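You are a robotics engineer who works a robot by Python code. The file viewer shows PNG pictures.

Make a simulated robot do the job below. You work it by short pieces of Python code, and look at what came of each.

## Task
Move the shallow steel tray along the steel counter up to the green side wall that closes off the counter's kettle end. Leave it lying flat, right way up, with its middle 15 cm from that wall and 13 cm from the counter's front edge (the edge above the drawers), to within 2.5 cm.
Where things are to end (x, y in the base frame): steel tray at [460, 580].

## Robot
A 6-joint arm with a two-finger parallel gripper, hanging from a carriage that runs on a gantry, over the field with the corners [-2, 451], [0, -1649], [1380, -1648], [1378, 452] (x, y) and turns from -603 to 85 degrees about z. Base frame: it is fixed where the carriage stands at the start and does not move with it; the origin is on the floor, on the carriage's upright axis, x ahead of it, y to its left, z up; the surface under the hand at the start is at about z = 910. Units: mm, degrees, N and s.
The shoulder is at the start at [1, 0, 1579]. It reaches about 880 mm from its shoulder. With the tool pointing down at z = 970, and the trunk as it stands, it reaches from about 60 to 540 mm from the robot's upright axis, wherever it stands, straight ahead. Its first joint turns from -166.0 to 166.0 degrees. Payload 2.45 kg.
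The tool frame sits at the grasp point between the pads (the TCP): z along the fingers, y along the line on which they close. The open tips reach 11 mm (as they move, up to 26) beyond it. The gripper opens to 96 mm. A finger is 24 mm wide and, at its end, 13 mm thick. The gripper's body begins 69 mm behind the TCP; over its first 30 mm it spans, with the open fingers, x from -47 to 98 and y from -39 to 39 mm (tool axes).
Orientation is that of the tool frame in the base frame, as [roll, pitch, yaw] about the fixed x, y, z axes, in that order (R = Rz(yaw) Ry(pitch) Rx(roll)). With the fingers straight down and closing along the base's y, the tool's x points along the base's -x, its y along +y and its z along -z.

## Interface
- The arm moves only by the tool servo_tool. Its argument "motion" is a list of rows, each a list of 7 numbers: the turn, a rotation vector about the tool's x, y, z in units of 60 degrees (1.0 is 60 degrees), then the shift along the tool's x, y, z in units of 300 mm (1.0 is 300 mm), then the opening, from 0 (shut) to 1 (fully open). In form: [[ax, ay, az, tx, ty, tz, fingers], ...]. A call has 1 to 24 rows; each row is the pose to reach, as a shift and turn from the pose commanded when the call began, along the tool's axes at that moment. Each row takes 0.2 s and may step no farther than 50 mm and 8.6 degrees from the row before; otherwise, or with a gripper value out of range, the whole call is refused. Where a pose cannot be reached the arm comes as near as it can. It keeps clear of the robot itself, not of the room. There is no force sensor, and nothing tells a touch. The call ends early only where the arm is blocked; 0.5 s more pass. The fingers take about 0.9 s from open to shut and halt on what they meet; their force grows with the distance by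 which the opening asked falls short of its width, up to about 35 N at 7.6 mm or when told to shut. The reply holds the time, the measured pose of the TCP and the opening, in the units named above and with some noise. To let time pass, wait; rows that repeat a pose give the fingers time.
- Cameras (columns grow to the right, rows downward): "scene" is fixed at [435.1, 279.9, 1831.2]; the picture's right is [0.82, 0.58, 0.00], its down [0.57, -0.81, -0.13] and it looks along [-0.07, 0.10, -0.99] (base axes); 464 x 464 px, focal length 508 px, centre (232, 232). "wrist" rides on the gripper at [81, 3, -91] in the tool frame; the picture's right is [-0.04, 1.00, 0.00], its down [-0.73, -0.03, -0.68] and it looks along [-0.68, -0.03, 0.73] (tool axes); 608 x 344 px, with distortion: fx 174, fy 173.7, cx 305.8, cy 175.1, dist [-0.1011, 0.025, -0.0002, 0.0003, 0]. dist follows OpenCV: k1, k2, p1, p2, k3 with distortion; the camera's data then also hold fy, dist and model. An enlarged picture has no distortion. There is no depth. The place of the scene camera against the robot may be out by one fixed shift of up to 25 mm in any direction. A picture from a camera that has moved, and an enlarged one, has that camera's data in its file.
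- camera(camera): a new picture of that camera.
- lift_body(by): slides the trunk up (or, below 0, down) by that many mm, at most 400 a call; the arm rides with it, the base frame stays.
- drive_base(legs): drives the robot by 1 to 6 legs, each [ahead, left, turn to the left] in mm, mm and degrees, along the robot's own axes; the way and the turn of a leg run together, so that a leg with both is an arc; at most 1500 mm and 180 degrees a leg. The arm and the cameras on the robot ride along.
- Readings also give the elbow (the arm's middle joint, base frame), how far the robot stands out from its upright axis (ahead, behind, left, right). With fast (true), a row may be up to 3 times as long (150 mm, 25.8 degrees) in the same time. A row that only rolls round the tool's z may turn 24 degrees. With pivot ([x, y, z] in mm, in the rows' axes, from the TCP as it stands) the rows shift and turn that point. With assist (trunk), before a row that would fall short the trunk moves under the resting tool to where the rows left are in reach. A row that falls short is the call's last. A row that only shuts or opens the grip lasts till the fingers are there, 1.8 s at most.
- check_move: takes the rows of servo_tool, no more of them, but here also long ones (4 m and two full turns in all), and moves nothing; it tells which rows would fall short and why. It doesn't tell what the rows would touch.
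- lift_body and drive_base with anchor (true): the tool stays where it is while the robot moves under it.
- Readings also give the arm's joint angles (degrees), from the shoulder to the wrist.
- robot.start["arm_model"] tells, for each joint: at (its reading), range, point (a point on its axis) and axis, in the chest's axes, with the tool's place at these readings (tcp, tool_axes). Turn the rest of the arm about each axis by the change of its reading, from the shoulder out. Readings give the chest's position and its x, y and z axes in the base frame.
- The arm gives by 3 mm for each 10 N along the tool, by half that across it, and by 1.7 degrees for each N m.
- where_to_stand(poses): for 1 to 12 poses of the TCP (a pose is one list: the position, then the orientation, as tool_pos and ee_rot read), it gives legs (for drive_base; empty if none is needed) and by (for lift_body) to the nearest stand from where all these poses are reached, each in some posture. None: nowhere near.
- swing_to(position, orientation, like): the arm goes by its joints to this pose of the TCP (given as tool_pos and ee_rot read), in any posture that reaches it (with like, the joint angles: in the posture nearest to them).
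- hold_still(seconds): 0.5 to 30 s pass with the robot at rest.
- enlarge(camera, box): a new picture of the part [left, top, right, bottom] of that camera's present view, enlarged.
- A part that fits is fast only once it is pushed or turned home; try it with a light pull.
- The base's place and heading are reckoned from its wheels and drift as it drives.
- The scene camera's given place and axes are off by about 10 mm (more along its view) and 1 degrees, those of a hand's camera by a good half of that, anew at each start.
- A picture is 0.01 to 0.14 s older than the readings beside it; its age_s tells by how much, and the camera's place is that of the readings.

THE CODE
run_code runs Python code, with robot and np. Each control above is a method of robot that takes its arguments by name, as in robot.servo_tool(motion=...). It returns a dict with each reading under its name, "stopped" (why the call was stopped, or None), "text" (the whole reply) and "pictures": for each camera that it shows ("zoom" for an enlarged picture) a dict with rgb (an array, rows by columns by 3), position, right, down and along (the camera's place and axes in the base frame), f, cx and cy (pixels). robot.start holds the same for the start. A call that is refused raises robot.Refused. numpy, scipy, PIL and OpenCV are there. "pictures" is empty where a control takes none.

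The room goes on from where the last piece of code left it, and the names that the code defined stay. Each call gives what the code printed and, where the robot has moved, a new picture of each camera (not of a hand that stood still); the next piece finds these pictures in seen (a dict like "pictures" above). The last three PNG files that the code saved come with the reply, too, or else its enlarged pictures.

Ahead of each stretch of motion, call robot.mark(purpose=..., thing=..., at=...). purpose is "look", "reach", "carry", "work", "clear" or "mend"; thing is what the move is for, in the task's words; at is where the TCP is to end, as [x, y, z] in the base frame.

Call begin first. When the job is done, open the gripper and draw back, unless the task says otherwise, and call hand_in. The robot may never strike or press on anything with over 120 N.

Request:
begin()

```text
The code runs in /workdir/runs/start0.
clock: 0.0
tool_pos: [133.0, 500.0, 1178.6]
ee_rot: [179.9, 0.0, 179.9]
grip_width: 96.0
joint angles: [-75.1, 33.5, 0.0, 81.7, 0.0, -115.2, 75.1]
elbow: [58.5, 219.1, 1303.0]
trunk travel left (down, up): [-533.0, 69.0]
robot x, y, heading: [1.2, -1.1, 0.1]
stands out: [328.0, 94.0, 569.0, 94.0]
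chest position: [1.0, 0.5, 1579.5]
chest axes: [[1.0, 0.0, 0.0], [0.0, 1.0, 0.0], [0.0, 0.0, 1.0]]
at 0 s; pictures: scene, wrist
```

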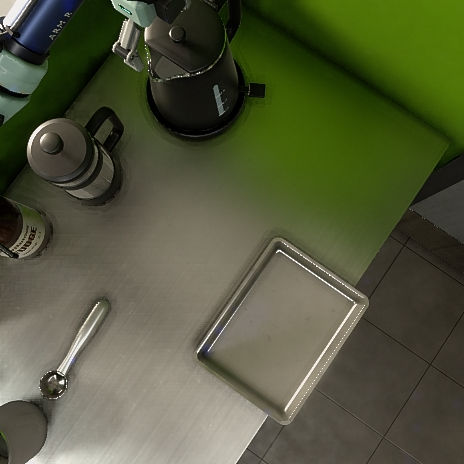

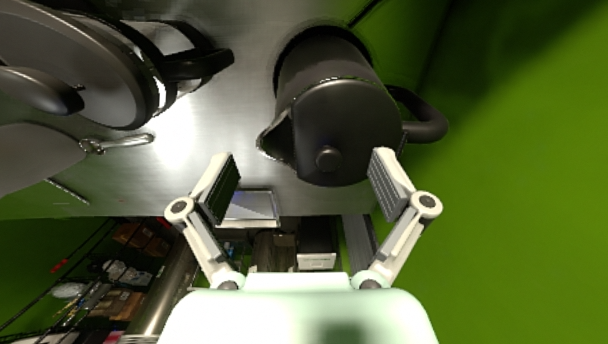

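```python
import json
s=robot.start
for k,v in s.items():
    if k not in('pictures',): print(k, v)
for c,p in s['pictures'].items():
    print(c,{k:(v if k!='rgb' else v.shape) for k,v in p.items()})
z=robot.enlarge(camera='scene',box=[180,220,390,430])
print({k:(v if k!='rgb' else v.shape) for k,v in z['pictures']['zoom'].items()})
z2=robot.enlarge(camera='scene',box=[0,0,464,464])
```

```text
stopped None
text clock: 0.0
tool_pos: [133.0, 500.0, 1178.6]
ee_rot: [179.9, 0.0, 179.9]
grip_width: 96.0
joint angles: [-75.1, 33.5, 0.0, 81.7, 0.0, -115.2, 75.1]
elbow: [58.5, 219.1, 1303.0]
trunk travel left (down, up): [-533.0, 69.0]
robot x, y, heading: [1.2, -1.1, 0.1]
stands out: [328.0, 94.0, 569.0, 94.0]
chest position: [1.0, 0.5, 1579.5]
chest axes: [[1.0, 0.0, 0.0], [0.0, 1.0, 0.0], [0.0, 0.0, 1.0]]
clock 0.0
tool_pos [133.0, 500.0, 1178.6]
ee_rot [179.9, 0.0, 179.9]
grip_width 96.0
joint angles [-75.1, 33.5, 0.0, 81.7, 0.0, -115.2, 75.1]
elbow [58.5, 219.1, 1303.0]
trunk travel left (down, up) [-533.0, 69.0]
robot x, y, heading [1.2, -1.1, 0.1]
stands out [328.0, 94.0, 569.0, 94.0]
chest position [1.0, 0.5, 1579.5]
chest axes [[1.0, 0.0, 0.0], [0.0, 1.0, 0.0], [0.0, 0.0, 1.0]]
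arm_model {'at': [-75.14, 33.49, 0.0, 81.67, 0.0, -115.16, 75.14], 'range': [[-164.0, 164.0], [-66.0, 124.0], [0.0, 0.0], [2.0, 147.0], [-164.0, 164.0], [-115.0, 55.0], [-172.0, 172.0]], 'point': [[0.0, 0.0, 100.9], [0.0, 0.0, 0.0], [15.0, 56.6, -88.6], [57.9, 218.2, -275.1], [84.4, 318.3, -266.8], [132.4, 499.1, -178.9], [132.4, 499.1, -248.9]], 'axis': [[0.0, 0.0, -1.0], [0.9666, -0.2564, 0.0], [0.0, 0.0, 0.0], [0.9666, -0.2564, 0.0], [0.2321, 0.8749, 0.4251], [0.9666, -0.2564, 0.0], [0.0, -0.0001, -1.0]], 'slides': [False, False, False, False, False, False, False], 'tcp': [132.4, 499.1, -400.5], 'tool_axes': [[-1.0, 0.0, 0.0], [0.0, 1.0, -0.0001], [0.0, -0.0001, -1.0]]}
scene {'position': array([ 435.1,  279.9, 1831.2]), 'right': array([0.8177, 0.5756, 0.    ]), 'down': array([ 0.5709, -0.8112, -0.1267]), 'along': array([-0.0729,  0.1036, -0.9919]), 'f': 507.7, 'cx': 232.0, 'cy': 232.0, 'age_s': 0.129, 'rgb': (464, 464, 3)}
wrist {'position': array([  52.3,  501.3, 1269.7]), 'right': array([ 0.0404,  0.9992, -0.0021]), 'down': array([ 0.7328, -0.0282,  0.6799]), 'along': array([ 0.6793, -0.029 , -0.7333]), 'f': 174.0, 'cx': 305.8, 'cy': 175.1, 'fy': 173.7, 'dist': array([-0.1011,  0.025 , -0.0002,  0.0003,  0.    ]), 'model': 'radial', 'age_s': 0.029, 'rgb': (344, 608, 3)}
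{'position': array([ 435.1,  279.9, 1831.2]), 'right': array([0.8177, 0.5756, 0.    ]), 'down': array([ 0.5709, -0.8112, -0.1267]), 'along': array([-0.0729,  0.1036, -0.9919]), 'f': 1121.9, 'cx': 114.9, 'cy': 26.5, 'age_s': 0.129, 'rgb': (464, 464, 3)}
at 0 s; pictures: 002_zoom.png, 003_zoom.png
```

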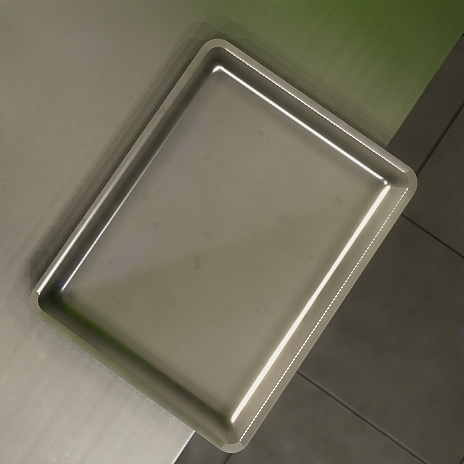

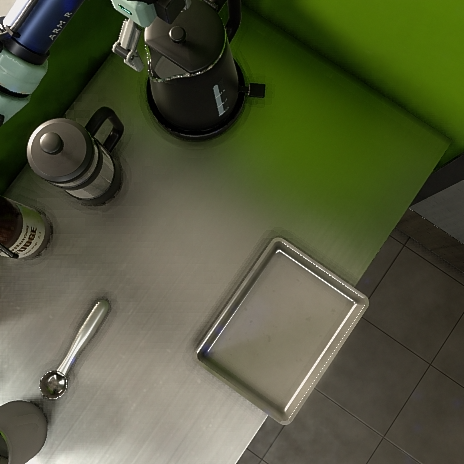

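```python
import cv2
from PIL import Image
S=s['pictures']['scene']
def ray(p,u,v):
    if 'dist' in p and p.get('dist') is not None:
        K=np.array([[p['f'],0,p['cx']],[0,p.get('fy',p['f']),p['cy']],[0,0,1]])
        x,y=cv2.undistortPointsIter(np.array([[[u,v]]],float),K,np.array(p['dist']),None,None,(3,100,1e-9))[0,0]
    else:
        x=(u-p['cx'])/p['f'];y=(v-p['cy'])/p['f']
    return np.array(p['along'])+x*np.array(p['right'])+y*np.array(p['down'])
def at(p,u,v,z):
    d=ray(p,u,v);o=np.array(p['position']);return o+d*(z-o[2])/d[2]
def proj(p,X):
    d=np.array(X,float)-np.array(p['position'])
    c=np.array([d@p['right'],d@p['down'],d@p['along']])
    if 'dist' in p and p.get('dist') is not None:
        K=np.array([[p['f'],0,p['cx']],[0,p.get('fy',p['f']),p['cy']],[0,0,1]])
        return cv2.projectPoints(c[None],np.zeros(3),np.zeros(3),K,np.array(p['dist']))[0].ravel()
    return np.array([p['cx']+p['f']*c[0]/c[2],p['cy']+p['f']*c[1]/c[2]])
Z=z['pictures']['zoom']
np.set_printoptions(precision=1,suppress=True)
for n,(u,v) in dict(a=(214,34),b=(423,178),c=(235,459),d=(27,305)).items():
    print(n,at(Z,u,v,935))
for n,(u,v) in dict(e1=(449,143),e2=(410,205),e3=(356,286),e4=(268,416),e5=(237,463),w1=(250,12),w2=(350,80),back=(115,52),back2=(4,192),ket=(195,100)).items():
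    print(n,at(S,u,v,910))
r1=robot.enlarge(camera='scene',box=[330,260,410,340])
r2=robot.enlarge(camera='scene',box=[235,365,315,445])
r3=robot.enlarge(camera='wrist',box=[190,160,330,260])
```

```text
a [437.9 414.4 935. ]
b [638.3 415.  935. ]
c [637.2 152.9 935. ]
d [439.3 154.8 935. ]
e1 [602.8 747.1 910. ]
e2 [606.6 605.8 910. ]
e3 [606.9 424.6 910. ]
e4 [605.5 147.1 910. ]
e5 [606.2  51.9 910. ]
w1 [148.7 747.4 910. ]
w2 [383.2 743.7 910. ]
back [-16.  531.4 910. ]
back2 [-20.  194.5 910. ]
ket [165.2 541.7 910. ]
at 0 s; pictures: 004_zoom.png, 005_zoom.png, 006_zoom.png
```

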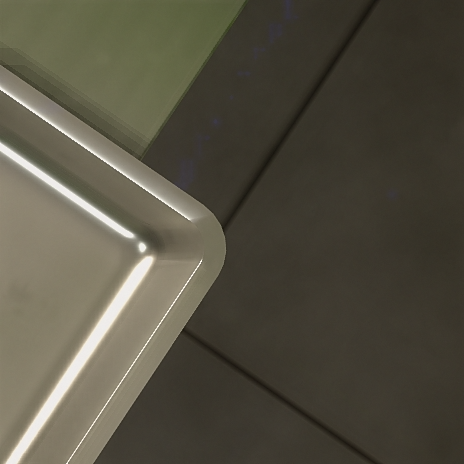

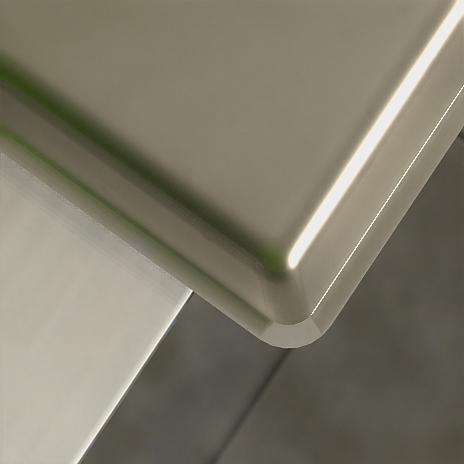

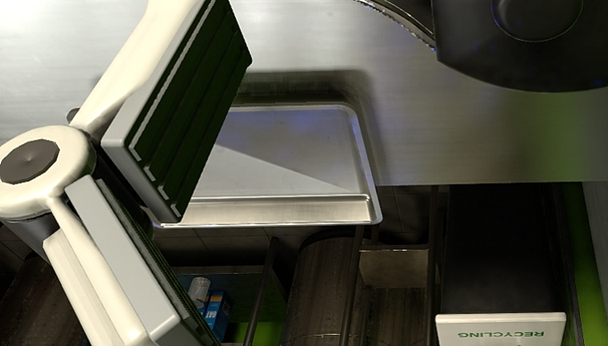

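```python
W=s['pictures']['wrist']; W3=r3['pictures']['zoom']
def tri(*obs):
    A=np.zeros((3,3));b=np.zeros(3);L=[]
    for p,u,v,off in obs:
        d=ray(p,u,v);d/=np.linalg.norm(d);o=np.array(p['position'])+off
        M=np.eye(3)-np.outer(d,d);A+=M;b+=M@o;L.append((M,o))
    X=np.linalg.solve(A,b);return X,[round(float(np.linalg.norm(M@(X-o))),1) for M,o in L]
off=np.array([-16,-16,0.]);z0=np.zeros(3)
print('kettle knob',tri((S,177,33,off),(W,328,160,z0)))
print('edge by wrist',at(W3,385,185,910),at(W3,600,181,910))
for zz in (925,930,935,940):
    print(zz,'tray corners wrist',at(W3,355,101,zz),at(W3,384,224,zz),at(W3,150,228,zz))
print(tri((Z,214,34,off),(W3,355,101,z0)),tri((Z,423,178,off),(W3,384,224,z0)))
print(robot.where_to_stand(poses=[[522,100,990,180,0,-90],[522,110,926,180,0,-90],[460,440,926,180,0,-90],[460,400,1030,180,0,-90]]))
r4=robot.enlarge(camera='wrist',box=[280,0,480,230])
r5=robot.enlarge(camera='scene',box=[185,320,255,390])
r6=robot.enlarge(camera='scene',box=[245,225,315,295])
```

```text
kettle knob (array([ 142.7,  518.5, 1155.7]), [2.8, 2.8])
edge by wrist [586.1 390.2 910. ] [587.2 628.8 910. ]
925 tray corners wrist [429.8 385.7 925. ] [642.9 382.8 925. ] [641.7 105.8 925. ]
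930 tray corners wrist [424.4 387.4 930. ] [634.4 384.5 930. ] [633.2 111.6 930. ]
935 tray corners wrist [418.9 389.1 935. ] [625.8 386.2 935. ] [624.6 117.3 935. ]
940 tray corners wrist [413.4 390.7 940. ] [617.2 387.9 940. ] [616.1 123.  940. ]
(array([420. , 393.7, 936.4]), [4.9, 4.9]) (array([619. , 392.9, 941.1]), [5.4, 5.4])
{'stopped': None, 'text': 'legs: [[225.0, 225.0, 0.0]]\nby: 0.0', 'legs': [[225.0, 225.0, 0.0]], 'by': 0.0, 'pictures': {}}
at 0 s; pictures: scene, wrist, 008_zoom.png, 009_zoom.png, 010_zoom.png
```

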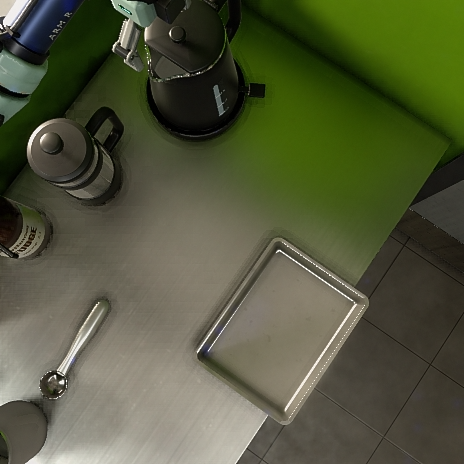

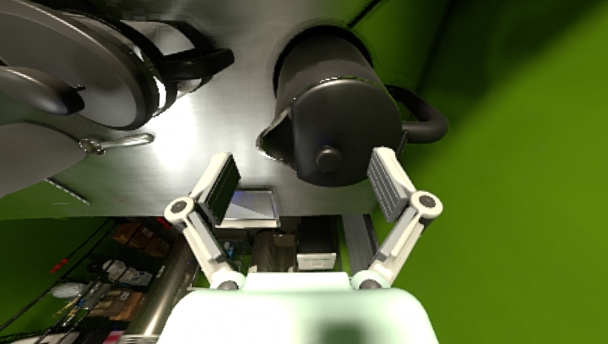

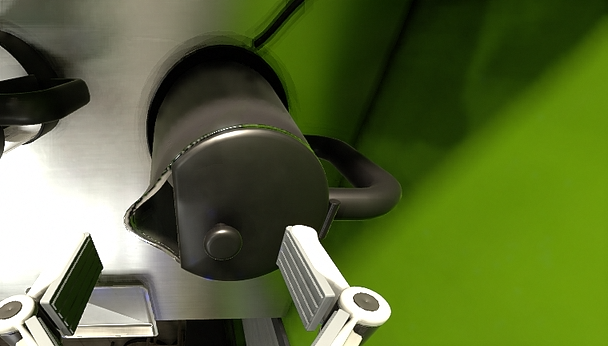

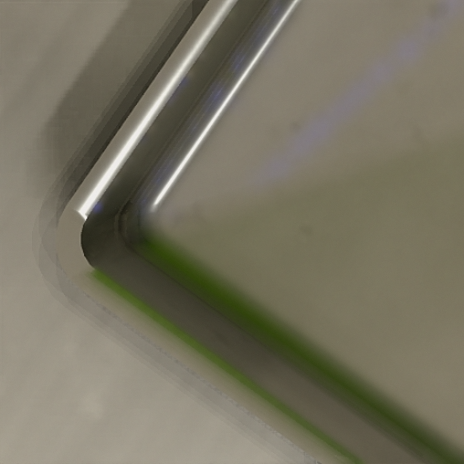

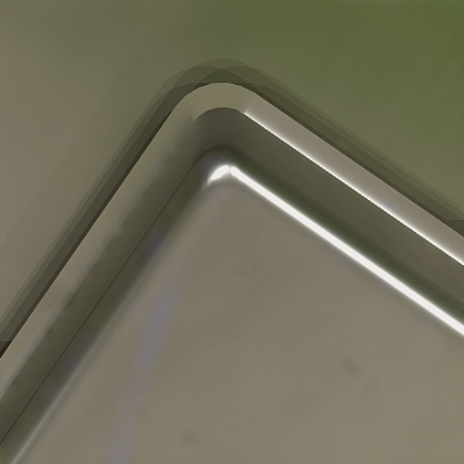

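```python
from scipy.spatial.transform import Rotation as Rot, Slerp
def Rof(e): return Rot.from_euler('xyz',e,degrees=True)
def rows_for(cur,poses,g=1.0):
    p0=np.array(cur['tool_pos']);R0=Rof(cur['ee_rot']);out=[]
    for p,R in poses:
        out.append([float(x) for x in (*((R0.inv()*R).as_rotvec(degrees=True)/60),*(R0.inv().apply(np.array(p)-p0)/300),g)])
    return out
def show(r):
    print({k:r[k] for k in ('stopped','clock','tool_pos','ee_rot','grip_width','joint angles','elbow','robot x, y, heading','chest position') if k in r})
robot.mark(purpose='reach',thing='steel tray',at=[520,100,931])
cur=robot.drive_base(legs=[[290,50,0]])
show(cur)
```

```text
{'stopped': None, 'clock': 2.1, 'tool_pos': [428.4, 547.1, 1178.8], 'ee_rot': [179.9, 0.0, 179.8], 'grip_width': 96.0, 'joint angles': [-75.1, 33.5, 0.0, 81.7, 0.0, -115.2, 75.1], 'elbow': [352.9, 266.0, 1301.8], 'robot x, y, heading': [294.2, 48.1, -0.1], 'chest position': [295.3, 49.4, 1578.4]}
at 2 s; pictures: scene, wrist
```

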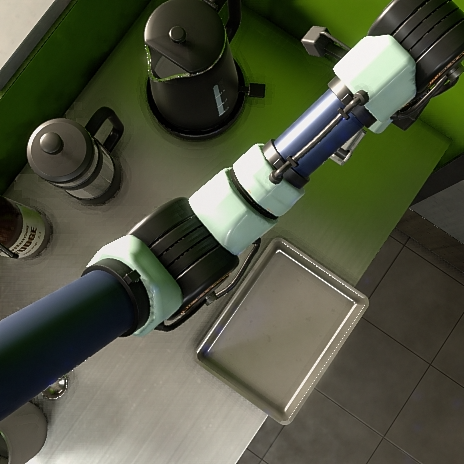

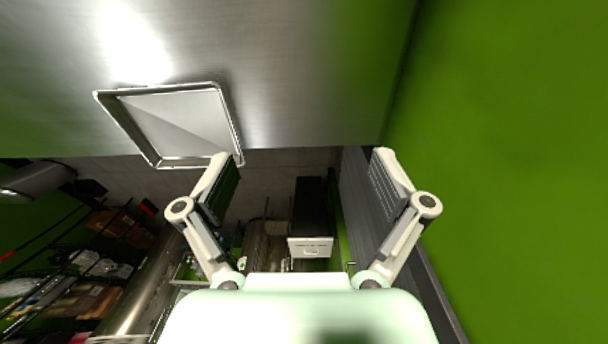

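```python
Wb=seen['wrist']
print(Wb['position'],Wb['along'])
ra=robot.enlarge(camera='wrist',box=[80,70,260,180]);A=ra['pictures']['zoom']
rb=robot.enlarge(camera='wrist',box=[260,20,500,170]);B=rb['pictures']['zoom']
print(A['rgb'].shape,B['rgb'].shape)
```

```text
[ 347.3  550.5 1268.9] [ 0.7 -0.  -0.7]
(346, 608, 3) (346, 608, 3)
at 2 s; pictures: 014_zoom.png, 015_zoom.png
```

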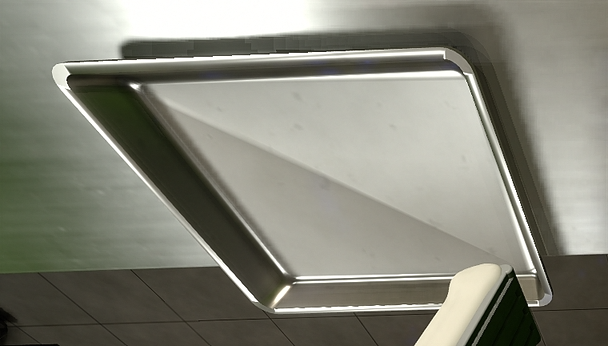

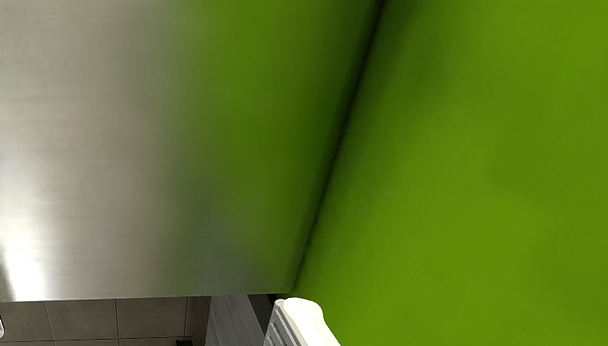

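```python
for zz in (930,935,940):
    print(zz,[at(A,u,v,zz) for u,v in [(100,60),(420,48),(480,90),(540,260),(400,311),(280,313),(80,107),(230,280)]])
print('edge',[at(A,u,v,910) for u,v in [(10,273),(215,266),(560,255)]],[at(B,u,v,910) for u,v in [(10,302),(280,293)]])
print('wall',[at(B,u,v,910) for u,v in [(383,3),(340,140),(296,285)]])
# edge height from the two wrist views
def linepl(p,a,b):
    n=np.cross(ray(p,*a),ray(p,*b));return n/np.linalg.norm(n),np.array(p['position'])
def inter(l1,l2,y):
    M=np.array([l1[0],l2[0],[0,1,0]]);return np.linalg.solve(M,[l1[0]@l1[1],l2[0]@l2[1],y])
print('edge tri',inter(linepl(W3,(385,185),(600,181)),linepl(A,(10,273),(560,255)),400))
print('rim tri',inter(linepl(W3,(170,227),(370,224)),linepl(A,(280,313),(540,307)),300), inter(linepl(W3,(240,104),(340,101)),linepl(A,(100,60),(420,48)),300))
def bez(P,n,ease=True):
    P=[np.array(p,float) for p in P]
    from math import comb
    tt=np.linspace(0,1,400);k=len(P)-1
    C=sum(comb(k,i)*((1-tt)**(k-i)*tt**i)[:,None]*P[i] for i in range(k+1))
    L=np.r_[0,np.cumsum(np.linalg.norm(np.diff(C,axis=0),axis=1))]
    w=np.ones(n)
    if ease: w[0]=.45;w[1]=.8;w[-1]=.4;w[-2]=.75
    f=np.cumsum(w)/w.sum()
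    return [np.array([np.interp(x*L[-1],L,C[:,j]) for j in range(3)]) for x in f],f
Rp=Rof([180,0,-90])
p0=np.array(cur['tool_pos'])
pts,f=bez([p0,[470,350,1120],[520,95,1060],[520,90,975]],14)
sl=Slerp([0,1],Rot.concatenate([Rof(cur['ee_rot']),Rp]))
rows=rows_for(cur,[(p,sl(min(1,x))) for p,x in zip(pts,f)])
print(np.array(pts), np.linalg.norm(np.diff(np.array([p0]+pts),axis=0),axis=1))
print(robot.check_move(motion=rows+rows_for(cur,[([520,100,931],Rp),([490,270,931],Rp),([460,435,931],Rp),([460,400,1040],Rp)]))['text'])
```

```text
930 [array([415.9, 158. , 930. ]), array([417.7, 359.8, 930. ]), array([443.1, 387.3, 930. ]), array([575.4, 386.5, 930. ]), array([624.9, 243.5, 930. ]), array([622.7, 133.5, 930. ]), array([442.3, 119.5, 930. ]), array([584.5, 115.2, 930. ])]
935 [array([414.9, 163.8, 935. ]), array([416.7, 362.6, 935. ]), array([441.7, 389.7, 935. ]), array([572. , 388.9, 935. ]), array([620.8, 248. , 935. ]), array([618.6, 139.7, 935. ]), array([440.9, 125.8, 935. ]), array([581. , 121.7, 935. ])]
940 [array([413.8, 169.6, 940. ]), array([415.7, 365.4, 940. ]), array([440.3, 392.1, 940. ]), array([568.6, 391.4, 940. ]), array([616.7, 252.5, 940. ]), array([614.5, 145.8, 940. ]), array([439.5, 132.2, 940. ]), array([577.5, 128.1, 940. ])]
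edge [array([ 582.7, -101.7,  910. ]), array([583. ,  87.5, 910. ]), array([584.4, 395.8, 910. ])] [array([585.2, 395.8, 910. ]), array([586. , 713.4, 910. ])]
wall [array([344.9, 729.4, 910. ]), array([430.3, 728.7, 910. ]), array([576. , 729.2, 910. ])]
edge tri [583.  400.  912.1]
rim tri [616.8 300.  939.6] [415.5 300.  938.1]
[[ 432.2  529.3 1173.5]
 [ 438.8  497.5 1164.3]
 [ 447.   457.7 1152.8]
 [ 455.2  417.9 1141.3]
 [ 463.3  378.2 1129.7]
 [ 471.3  338.6 1117.6]
 [ 479.3  299.1 1105. ]
 [ 487.1  259.9 1091.6]
 [ 494.8  221.1 1076.9]
 [ 502.4  183.  1060.5]
 [ 509.5  146.2 1041. ]
 [ 515.9  112.7 1016.3]
 [ 519.4   94.1  991.3]
 [ 520.    90.   975. ]] [19.  33.8 42.2 42.2 42.2 42.2 42.2 42.2 42.2 42.2 42.2 42.1 31.4 16.8]
would fall short: row 1, 2, 3, 4, 5, 6, 7, 8, 9, 10 (row 1: joint 5 at its end (1 is at the shoulder); short by 15.0 mm and 2.0 degrees; another posture of the arm reaches the last pose; with assist the robot looks for a place from which the rows are in reach)
at 2 s; pictures: scene, wrist
```

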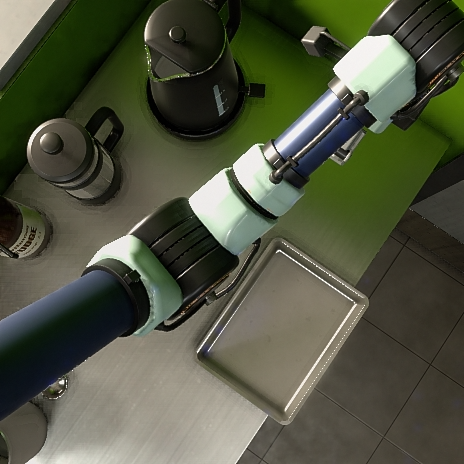

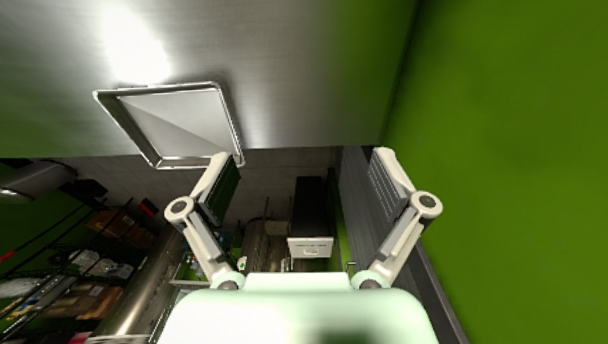

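```python
pts,f=bez([p0,[440,490,1050],[505,260,1010],[517,95,1015],[517,92,975]],15)
rows=rows_for(cur,[(p,sl(min(1,x))) for p,x in zip(pts,f)])
print(np.array(pts), np.linalg.norm(np.diff(np.array([p0]+pts),axis=0),axis=1))
print(robot.check_move(motion=rows+rows_for(cur,[([517,100,931],Rp),([490,270,931],Rp),([460,435,931],Rp),([460,400,1040],Rp)]))['text'])
```

```text
[[ 430.1  539.  1163.2]
 [ 434.5  520.5 1138.4]
 [ 441.4  492.  1112.4]
 [ 449.1  460.  1091.3]
 [ 457.2  425.8 1073.9]
 [ 465.3  390.2 1059.6]
 [ 473.3  353.8 1047.6]
 [ 481.1  316.8 1037.4]
 [ 488.6  279.3 1028.7]
 [ 495.6  241.5 1021. ]
 [ 502.2  203.6 1013.9]
 [ 508.2  165.5 1006.9]
 [ 513.3  127.6  998.4]
 [ 516.3  100.6  987.4]
 [ 517.    92.   975. ]] [17.6 31.3 39.1 39.2 39.2 39.2 39.2 39.2 39.2 39.2 39.2 39.2 39.2 29.3
 15.1]
every row is in reach
at 2 s; pictures: scene, wrist
```

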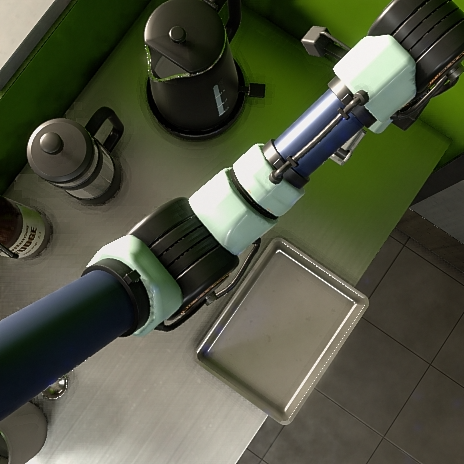

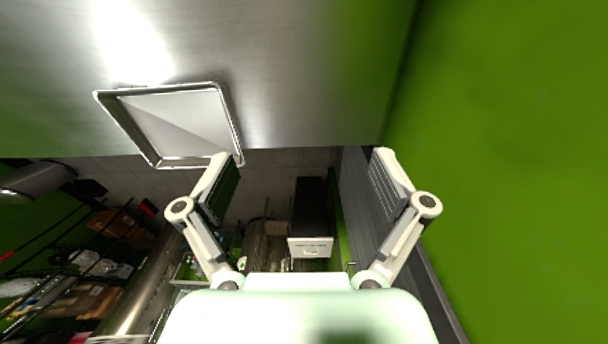

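```python
robot.mark(purpose='reach',thing='steel tray',at=[517,100,931])
cur=robot.servo_tool(motion=rows)
show(cur)
rc=robot.enlarge(camera='wrist',box=[170,50,440,220]);C=rc['pictures']['zoom']
```

```text
{'stopped': None, 'clock': 5.6, 'tool_pos': [520.4, 91.3, 978.5], 'ee_rot': [179.8, -0.1, -90.0], 'grip_width': 96.0, 'joint angles': [-11.0, -18.3, 0.0, 109.2, -0.1, -91.0, -79.2], 'elbow': [221.1, 35.1, 1229.7], 'robot x, y, heading': [294.7, 48.2, -0.1], 'chest position': [295.8, 49.5, 1578.4]}
at 6 s; pictures: scene, wrist, 021_zoom.png
```

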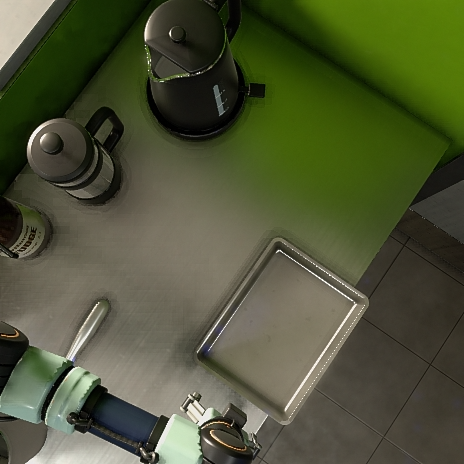

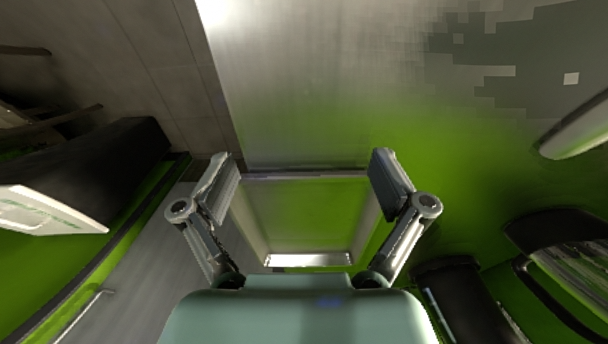

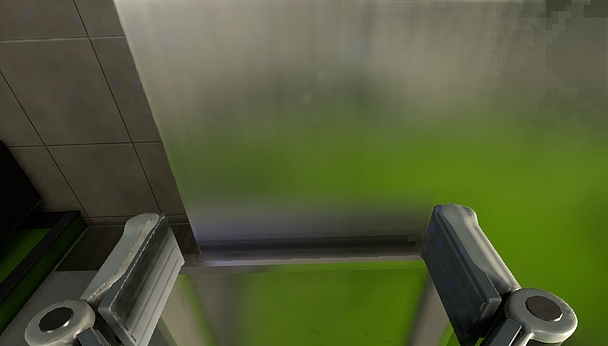

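```python
Wc=seen['wrist']
print(C['position'])
print('edge',[at(C,u,v,910) for u,v in [(114,2),(160,140),(198,250)]])
eC=linepl(C,(114,2),(198,250))
print('edge tri',inter(eC,linepl(A,(10,273),(560,255)),90),inter(eC,linepl(W3,(385,185),(600,181)),200))
for zz in (932,938): print('near rim',[at(C,u,v,zz) for u,v in [(190,255),(410,250),(190,266),(410,260)]])
rd=robot.enlarge(camera='wrist',box=[230,145,380,205]);D=rd['pictures']['zoom']
re_=robot.enlarge(camera='wrist',box=[230,220,380,290]);E=re_['pictures']['zoom']
rf=robot.enlarge(camera='scene',box=[170,330,300,460]);F=rf['pictures']['zoom']
```

```text
[ 516.4   10.2 1069.6]
edge [array([591.5,  19.8, 910. ]), array([592.6,  74.7, 910. ]), array([593.2, 148.9, 910. ])]
edge tri [614.6  90.  862.8] [597.8 200.  901.5]
near rim [array([588.2, 133.4, 932. ]), array([462. , 134.6, 932. ]), array([590.7, 142.2, 932. ]), array([460.6, 142.5, 932. ])]
near rim [array([585.1, 128. , 938. ]), array([464.4, 129.2, 938. ]), array([587.5, 136.4, 938. ]), array([463. , 136.7, 938. ])]
at 6 s; pictures: 023_zoom.png, 024_zoom.png, 025_zoom.png
```

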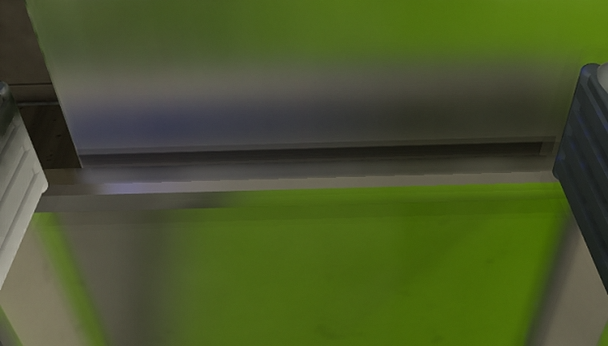

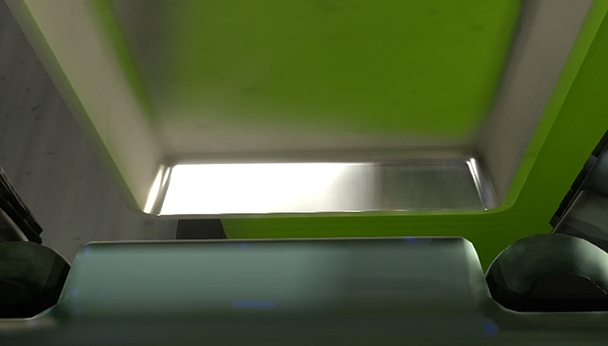

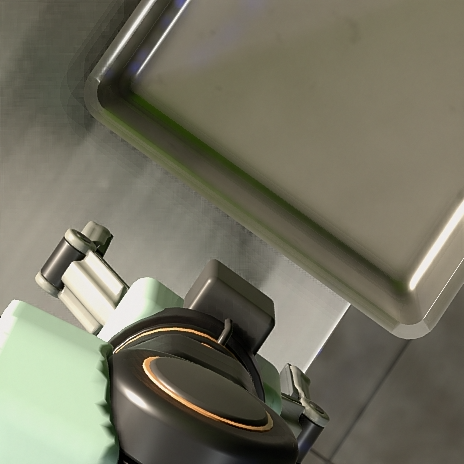

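```python
print('sides',[at(E,u,v,937) for u,v in [(0,18),(128,203),(607,22),(514,196)]])
p0=np.array(cur['tool_pos'])
down=[[520,92,968],[520,95,951],[520,100,937],[520,108,931]]
a=np.array([520,118,931.]);b=np.array([460,435,931.])
ys=[116,125,140,162,188,214,240,266,292,316,334,344]
push=[a+(b-a)*max(0,(y-a[1]))/(b[1]-a[1]) if y>a[1] else np.array([520,y,931.]) for y in ys]
rows=rows_for(cur,[(p,Rp) for p in down+push])
print(robot.check_move(motion=rows)['text'])
robot.mark(purpose='carry',thing='steel tray',at=[460,435,931])
cur=robot.servo_tool(motion=rows)
show(cur);print(push[-1])
rg=robot.enlarge(camera='scene',box=[220,60,464,304]);G=rg['pictures']['zoom']
rh=robot.enlarge(camera='wrist',box=[170,110,440,280]);H=rh['pictures']['zoom']
```

```text
sides [array([632.6, 207.1, 937. ]), array([626. , 380.3, 937. ]), array([418. , 218.3, 937. ]), array([423.5, 379. , 937. ])]
every row is in reach
{'stopped': None, 'clock': 9.2, 'tool_pos': [474.7, 346.7, 926.6], 'ee_rot': [-179.7, 0.0, -90.0], 'grip_width': 96.0, 'joint angles': [-59.2, 2.5, 0.0, 79.6, -0.3, -82.0, -30.8], 'elbow': [321.7, 90.1, 1225.1], 'robot x, y, heading': [294.6, 48.2, -0.1], 'chest position': [295.7, 49.5, 1578.4]}
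[477.2 344.  931. ]
at 9 s; pictures: scene, wrist, 028_zoom.png, 029_zoom.png
```

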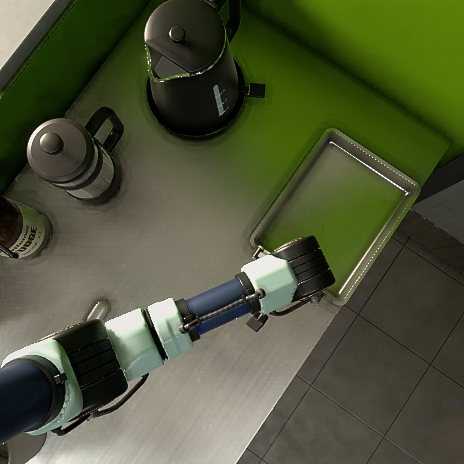

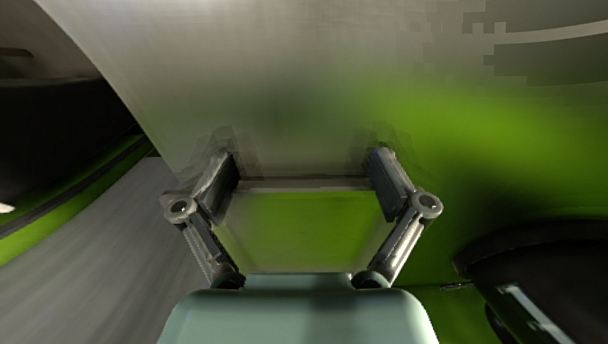

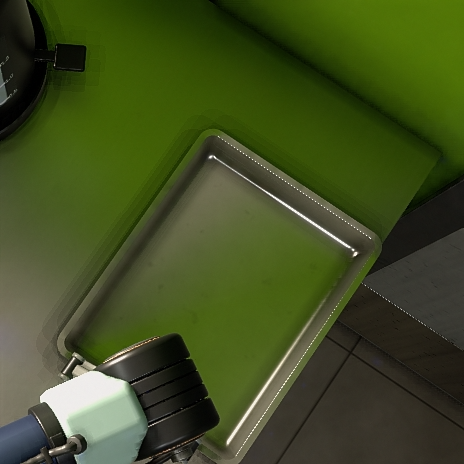

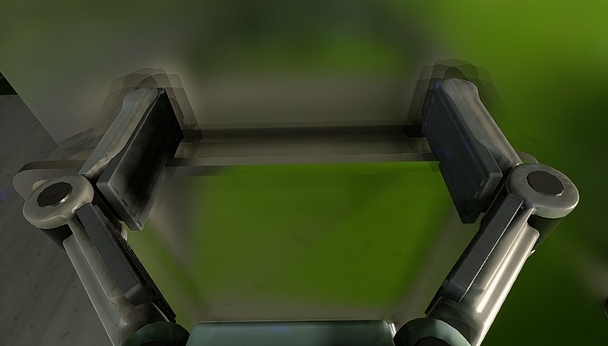

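```python
cs=[at(G,u,v,937) for u,v in [(211,123),(387,240),(231,475),(52,347)]]
print(cs,np.mean(cs,0)-[16,16,0])
print('sides',[at(G,u,v,937) for u,v in [(196,141),(62,331),(378,261),(250,447),(226,131),(372,230)]])
print('start sides',[at(Z,u,v,937) for u,v in [(200,50),(35,286),(414,196),(249,441),(228,42),(408,166)]])
print('edge',[at(G,u,v,910) for u,v in [(440,160),(384,241)]],'wall',[at(G,u,v,910) for u,v in [(215,3),(435,150)]])
print('wrist',[at(H,u,v,937) for u,v in [(17,172),(40,160),(535,156)]])
```

```text
[array([403.4, 638.7, 937. ]), array([602.9, 639.1, 937. ]), array([603.9, 371.4, 937. ]), array([402.4, 373.7, 937. ])] [487.1 489.7 937. ]
sides [array([401.6, 615.6, 937. ]), array([401.4, 391.4, 937. ]), array([606.8, 617.2, 937. ]), array([604.1, 402.6, 937. ]), array([419.6, 640.4, 937. ]), array([586.2, 639.1, 937. ])]
start sides [array([436.1, 397. , 937. ]), array([435.9, 170.4, 937. ]), array([639.7, 398.9, 937. ]), array([638.1, 170.3, 937. ]), array([450.8, 415.3, 937. ]), array([623. , 415.8, 937. ])]
edge [array([607.6, 747.8, 910. ]), array([606.1, 647.4, 910. ])] wall [array([336.4, 755.8, 910. ]), array([598.2, 753.6, 910. ])]
wrist [array([587.8, 357.5, 937. ]), array([574.8, 351.1, 937. ]), array([392.6, 355.4, 937. ])]
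at 9 s; pictures: none, as the robot has not moved
```

```python
Wd=seen['wrist']
ri=robot.enlarge(camera='wrist',box=[50,0,250,240]);I=ri['pictures']['zoom']
rj=robot.enlarge(camera='wrist',box=[360,160,480,260]);J=rj['pictures']['zoom']
rk=robot.enlarge(camera='scene',box=[235,215,355,335]);K=rk['pictures']['zoom']
print(I['rgb'].shape,J['rgb'].shape)
print('edge',[at(H,u,v,910) for u,v in [(1,73),(62,150)]],[at(Wd,u,v,910) for u,v in [(62,1),(110,85),(150,140)]])
```

```text
(346, 608, 3) (346, 608, 3)
edge [array([594.2, 329.7, 910. ]), array([594.1, 373. , 910. ])] [array([583.1, 252.8, 910. ]), array([594.4, 284.7, 910. ]), array([594.2, 323.9, 910. ])]
at 9 s; pictures: 031_zoom.png, 032_zoom.png, 033_zoom.png
```

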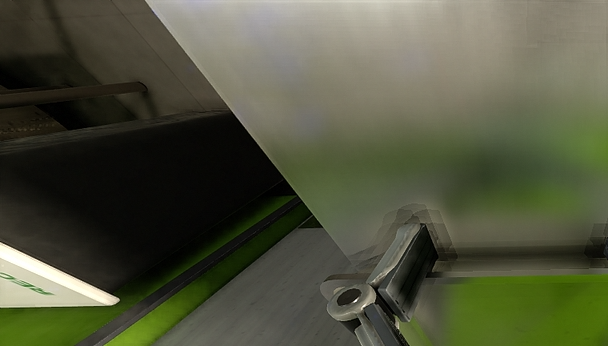

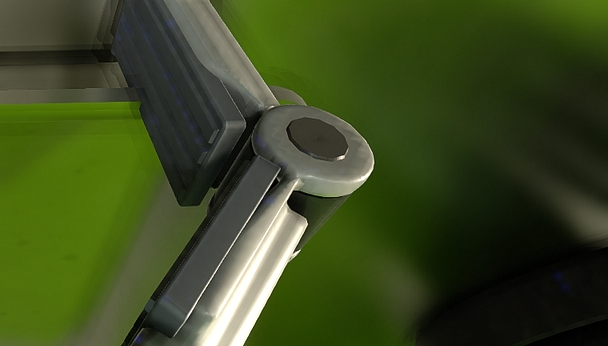

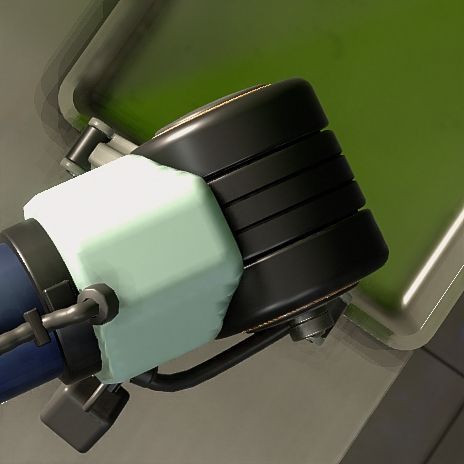

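```python
p0=np.array(cur['tool_pos']);d=np.array([-28,90,2.])
rows=rows_for(cur,[(p0+d*t,Rp) for t in (0.1,0.28,0.5,0.7,0.86,0.96,1.0)])
print(robot.check_move(motion=rows)['text'])
robot.mark(purpose='carry',thing='steel tray',at=[float(x) for x in p0+d])
cur=robot.servo_tool(motion=rows)
show(cur)
rg=robot.enlarge(camera='scene',box=[220,40,464,284]);G=rg['pictures']['zoom']
rh=robot.enlarge(camera='wrist',box=[110,110,470,290]);H=rh['pictures']['zoom']
```

```text
every row is in reach
{'stopped': None, 'clock': 10.9, 'tool_pos': [445.1, 435.3, 930.3], 'ee_rot': [179.7, -0.2, -90.2], 'grip_width': 96.0, 'joint angles': [-68.6, 14.6, 0.0, 64.3, 0.3, -79.1, -21.3], 'elbow': [341.3, 166.0, 1247.1], 'robot x, y, heading': [294.7, 48.2, -0.1], 'chest position': [295.8, 49.5, 1578.4]}
at 11 s; pictures: scene, wrist, 036_zoom.png, 037_zoom.png
```

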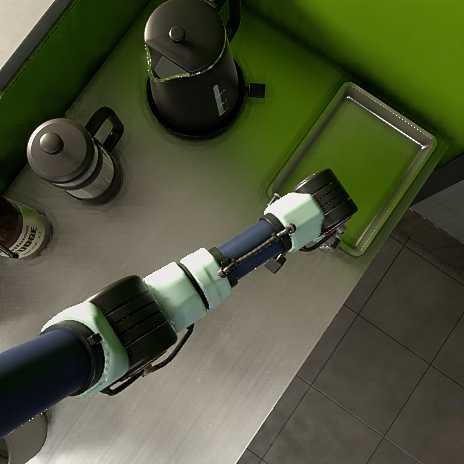

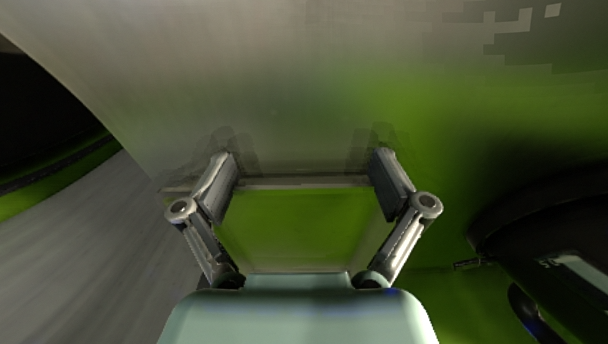

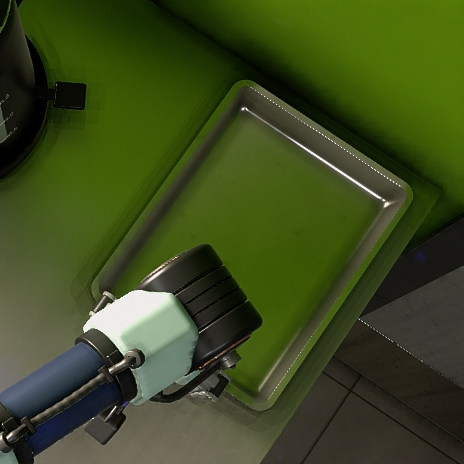

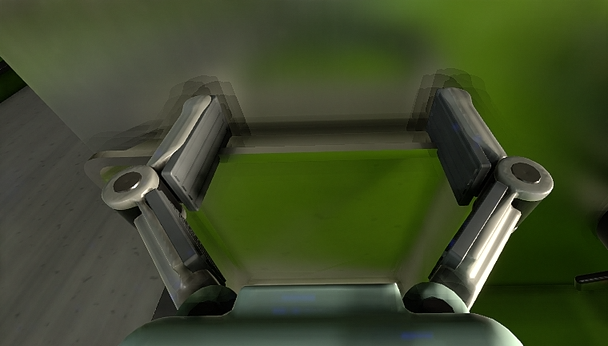

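```python
cs=[at(G,u,v,937) for u,v in [(243,74),(418,188),(266,417),(86,292)]]
c=np.mean(cs,0);print(cs,c)
print('sides',[at(G,u,v,937) for u,v in [(230,91),(97,275),(408,208),(279,396),(258,84),(403,180)]])
print('from edge',606.5-c[0],'from wall',747.5-c[1],754-c[1])
print('wrist edge',[at(H,u,v,910) for u,v in [(1,56),(80,140)]],'tray side',at(H,84,168,937))
```

```text
[array([380.2, 729.4, 937. ]), array([580.1, 730.4, 937. ]), array([581.7, 463.4, 937. ]), array([378.1, 464.4, 937. ])] [480.  596.9 937. ]
sides [array([379.4, 707.7, 937. ]), array([377.3, 483.8, 937. ]), array([582.8, 708.2, 937. ]), array([580.8, 486.7, 937. ]), array([397.7, 729.3, 937. ]), array([564.1, 728.8, 937. ])]
from edge 126.47087612471427 from wall 150.6039804436731 157.1039804436731
wrist edge [array([595.1, 404.1, 910. ]), array([596.4, 457.4, 910. ])] tray side [570.6 451.2 937. ]
at 11 s; pictures: none, as the robot has not moved
```

```python
p0=np.array(cur['tool_pos'])
rows=rows_for(cur,[(p0+np.array(d),Rp) for d in ([0,-10,3],[0,-26,20],[0,-44,52],[0,-62,86],[0,-76,110],[0,-82,120])])
t=robot.check_move(motion=rows)['text'];print(t)
if 'every row' in t:
    robot.mark(purpose='clear',thing='steel tray',at=[float(x) for x in p0+[0,-82,120]])
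    cur=robot.servo_tool(motion=rows)
    show(cur)
    rg=robot.enlarge(camera='scene',box=[220,40,464,284]);G=rg['pictures']['zoom']
    rh=robot.enlarge(camera='wrist',box=[170,130,440,290]);H=rh['pictures']['zoom']
```

```text
every row is in reach
{'stopped': None, 'clock': 12.6, 'tool_pos': [446.0, 353.6, 1050.7], 'ee_rot': [-179.9, 0.5, -89.6], 'grip_width': 96.0, 'joint angles': [-63.6, -0.1, 0.0, 105.8, 0.0, -105.3, -26.9], 'elbow': [311.8, 81.9, 1222.7], 'robot x, y, heading': [294.7, 48.2, -0.1], 'chest position': [295.7, 49.5, 1578.4]}
at 13 s; pictures: scene, wrist, 041_zoom.png, 042_zoom.png
```

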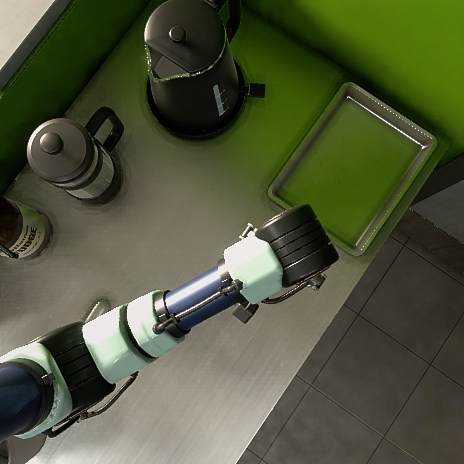

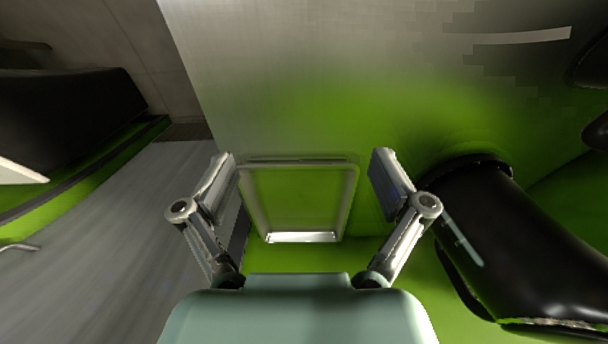

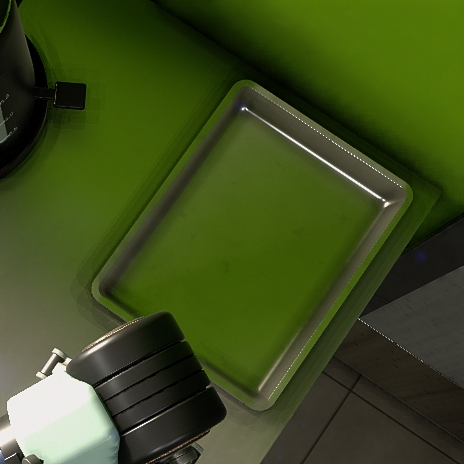

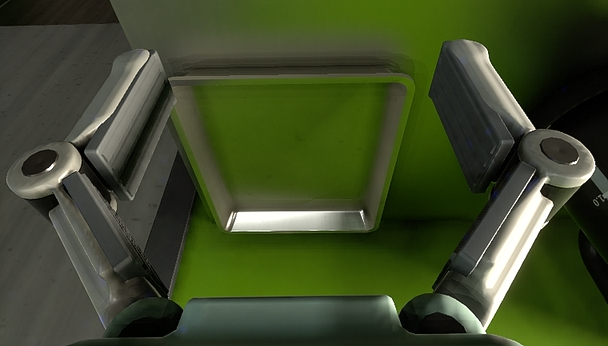

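```python
cs=[at(H,u,v,937) for u,v in [(160,77),(417,72),(377,231),(222,235)]]
print(cs,np.mean(cs,0),'edge',[at(H,u,v,910) for u,v in [(110,2),(131,46)]])
```

```text
[array([564. , 439.2, 937. ]), array([366.2, 440.3, 937. ]), array([368. , 704.6, 937. ]), array([570.1, 710.2, 937. ])] [467.1 573.6 937. ] edge [array([593.3, 389.1, 910. ]), array([592.7, 428.2, 910. ])]
at 13 s; pictures: none, as the robot has not moved
```

Request:
hand_in()

```text
Handed in.
```

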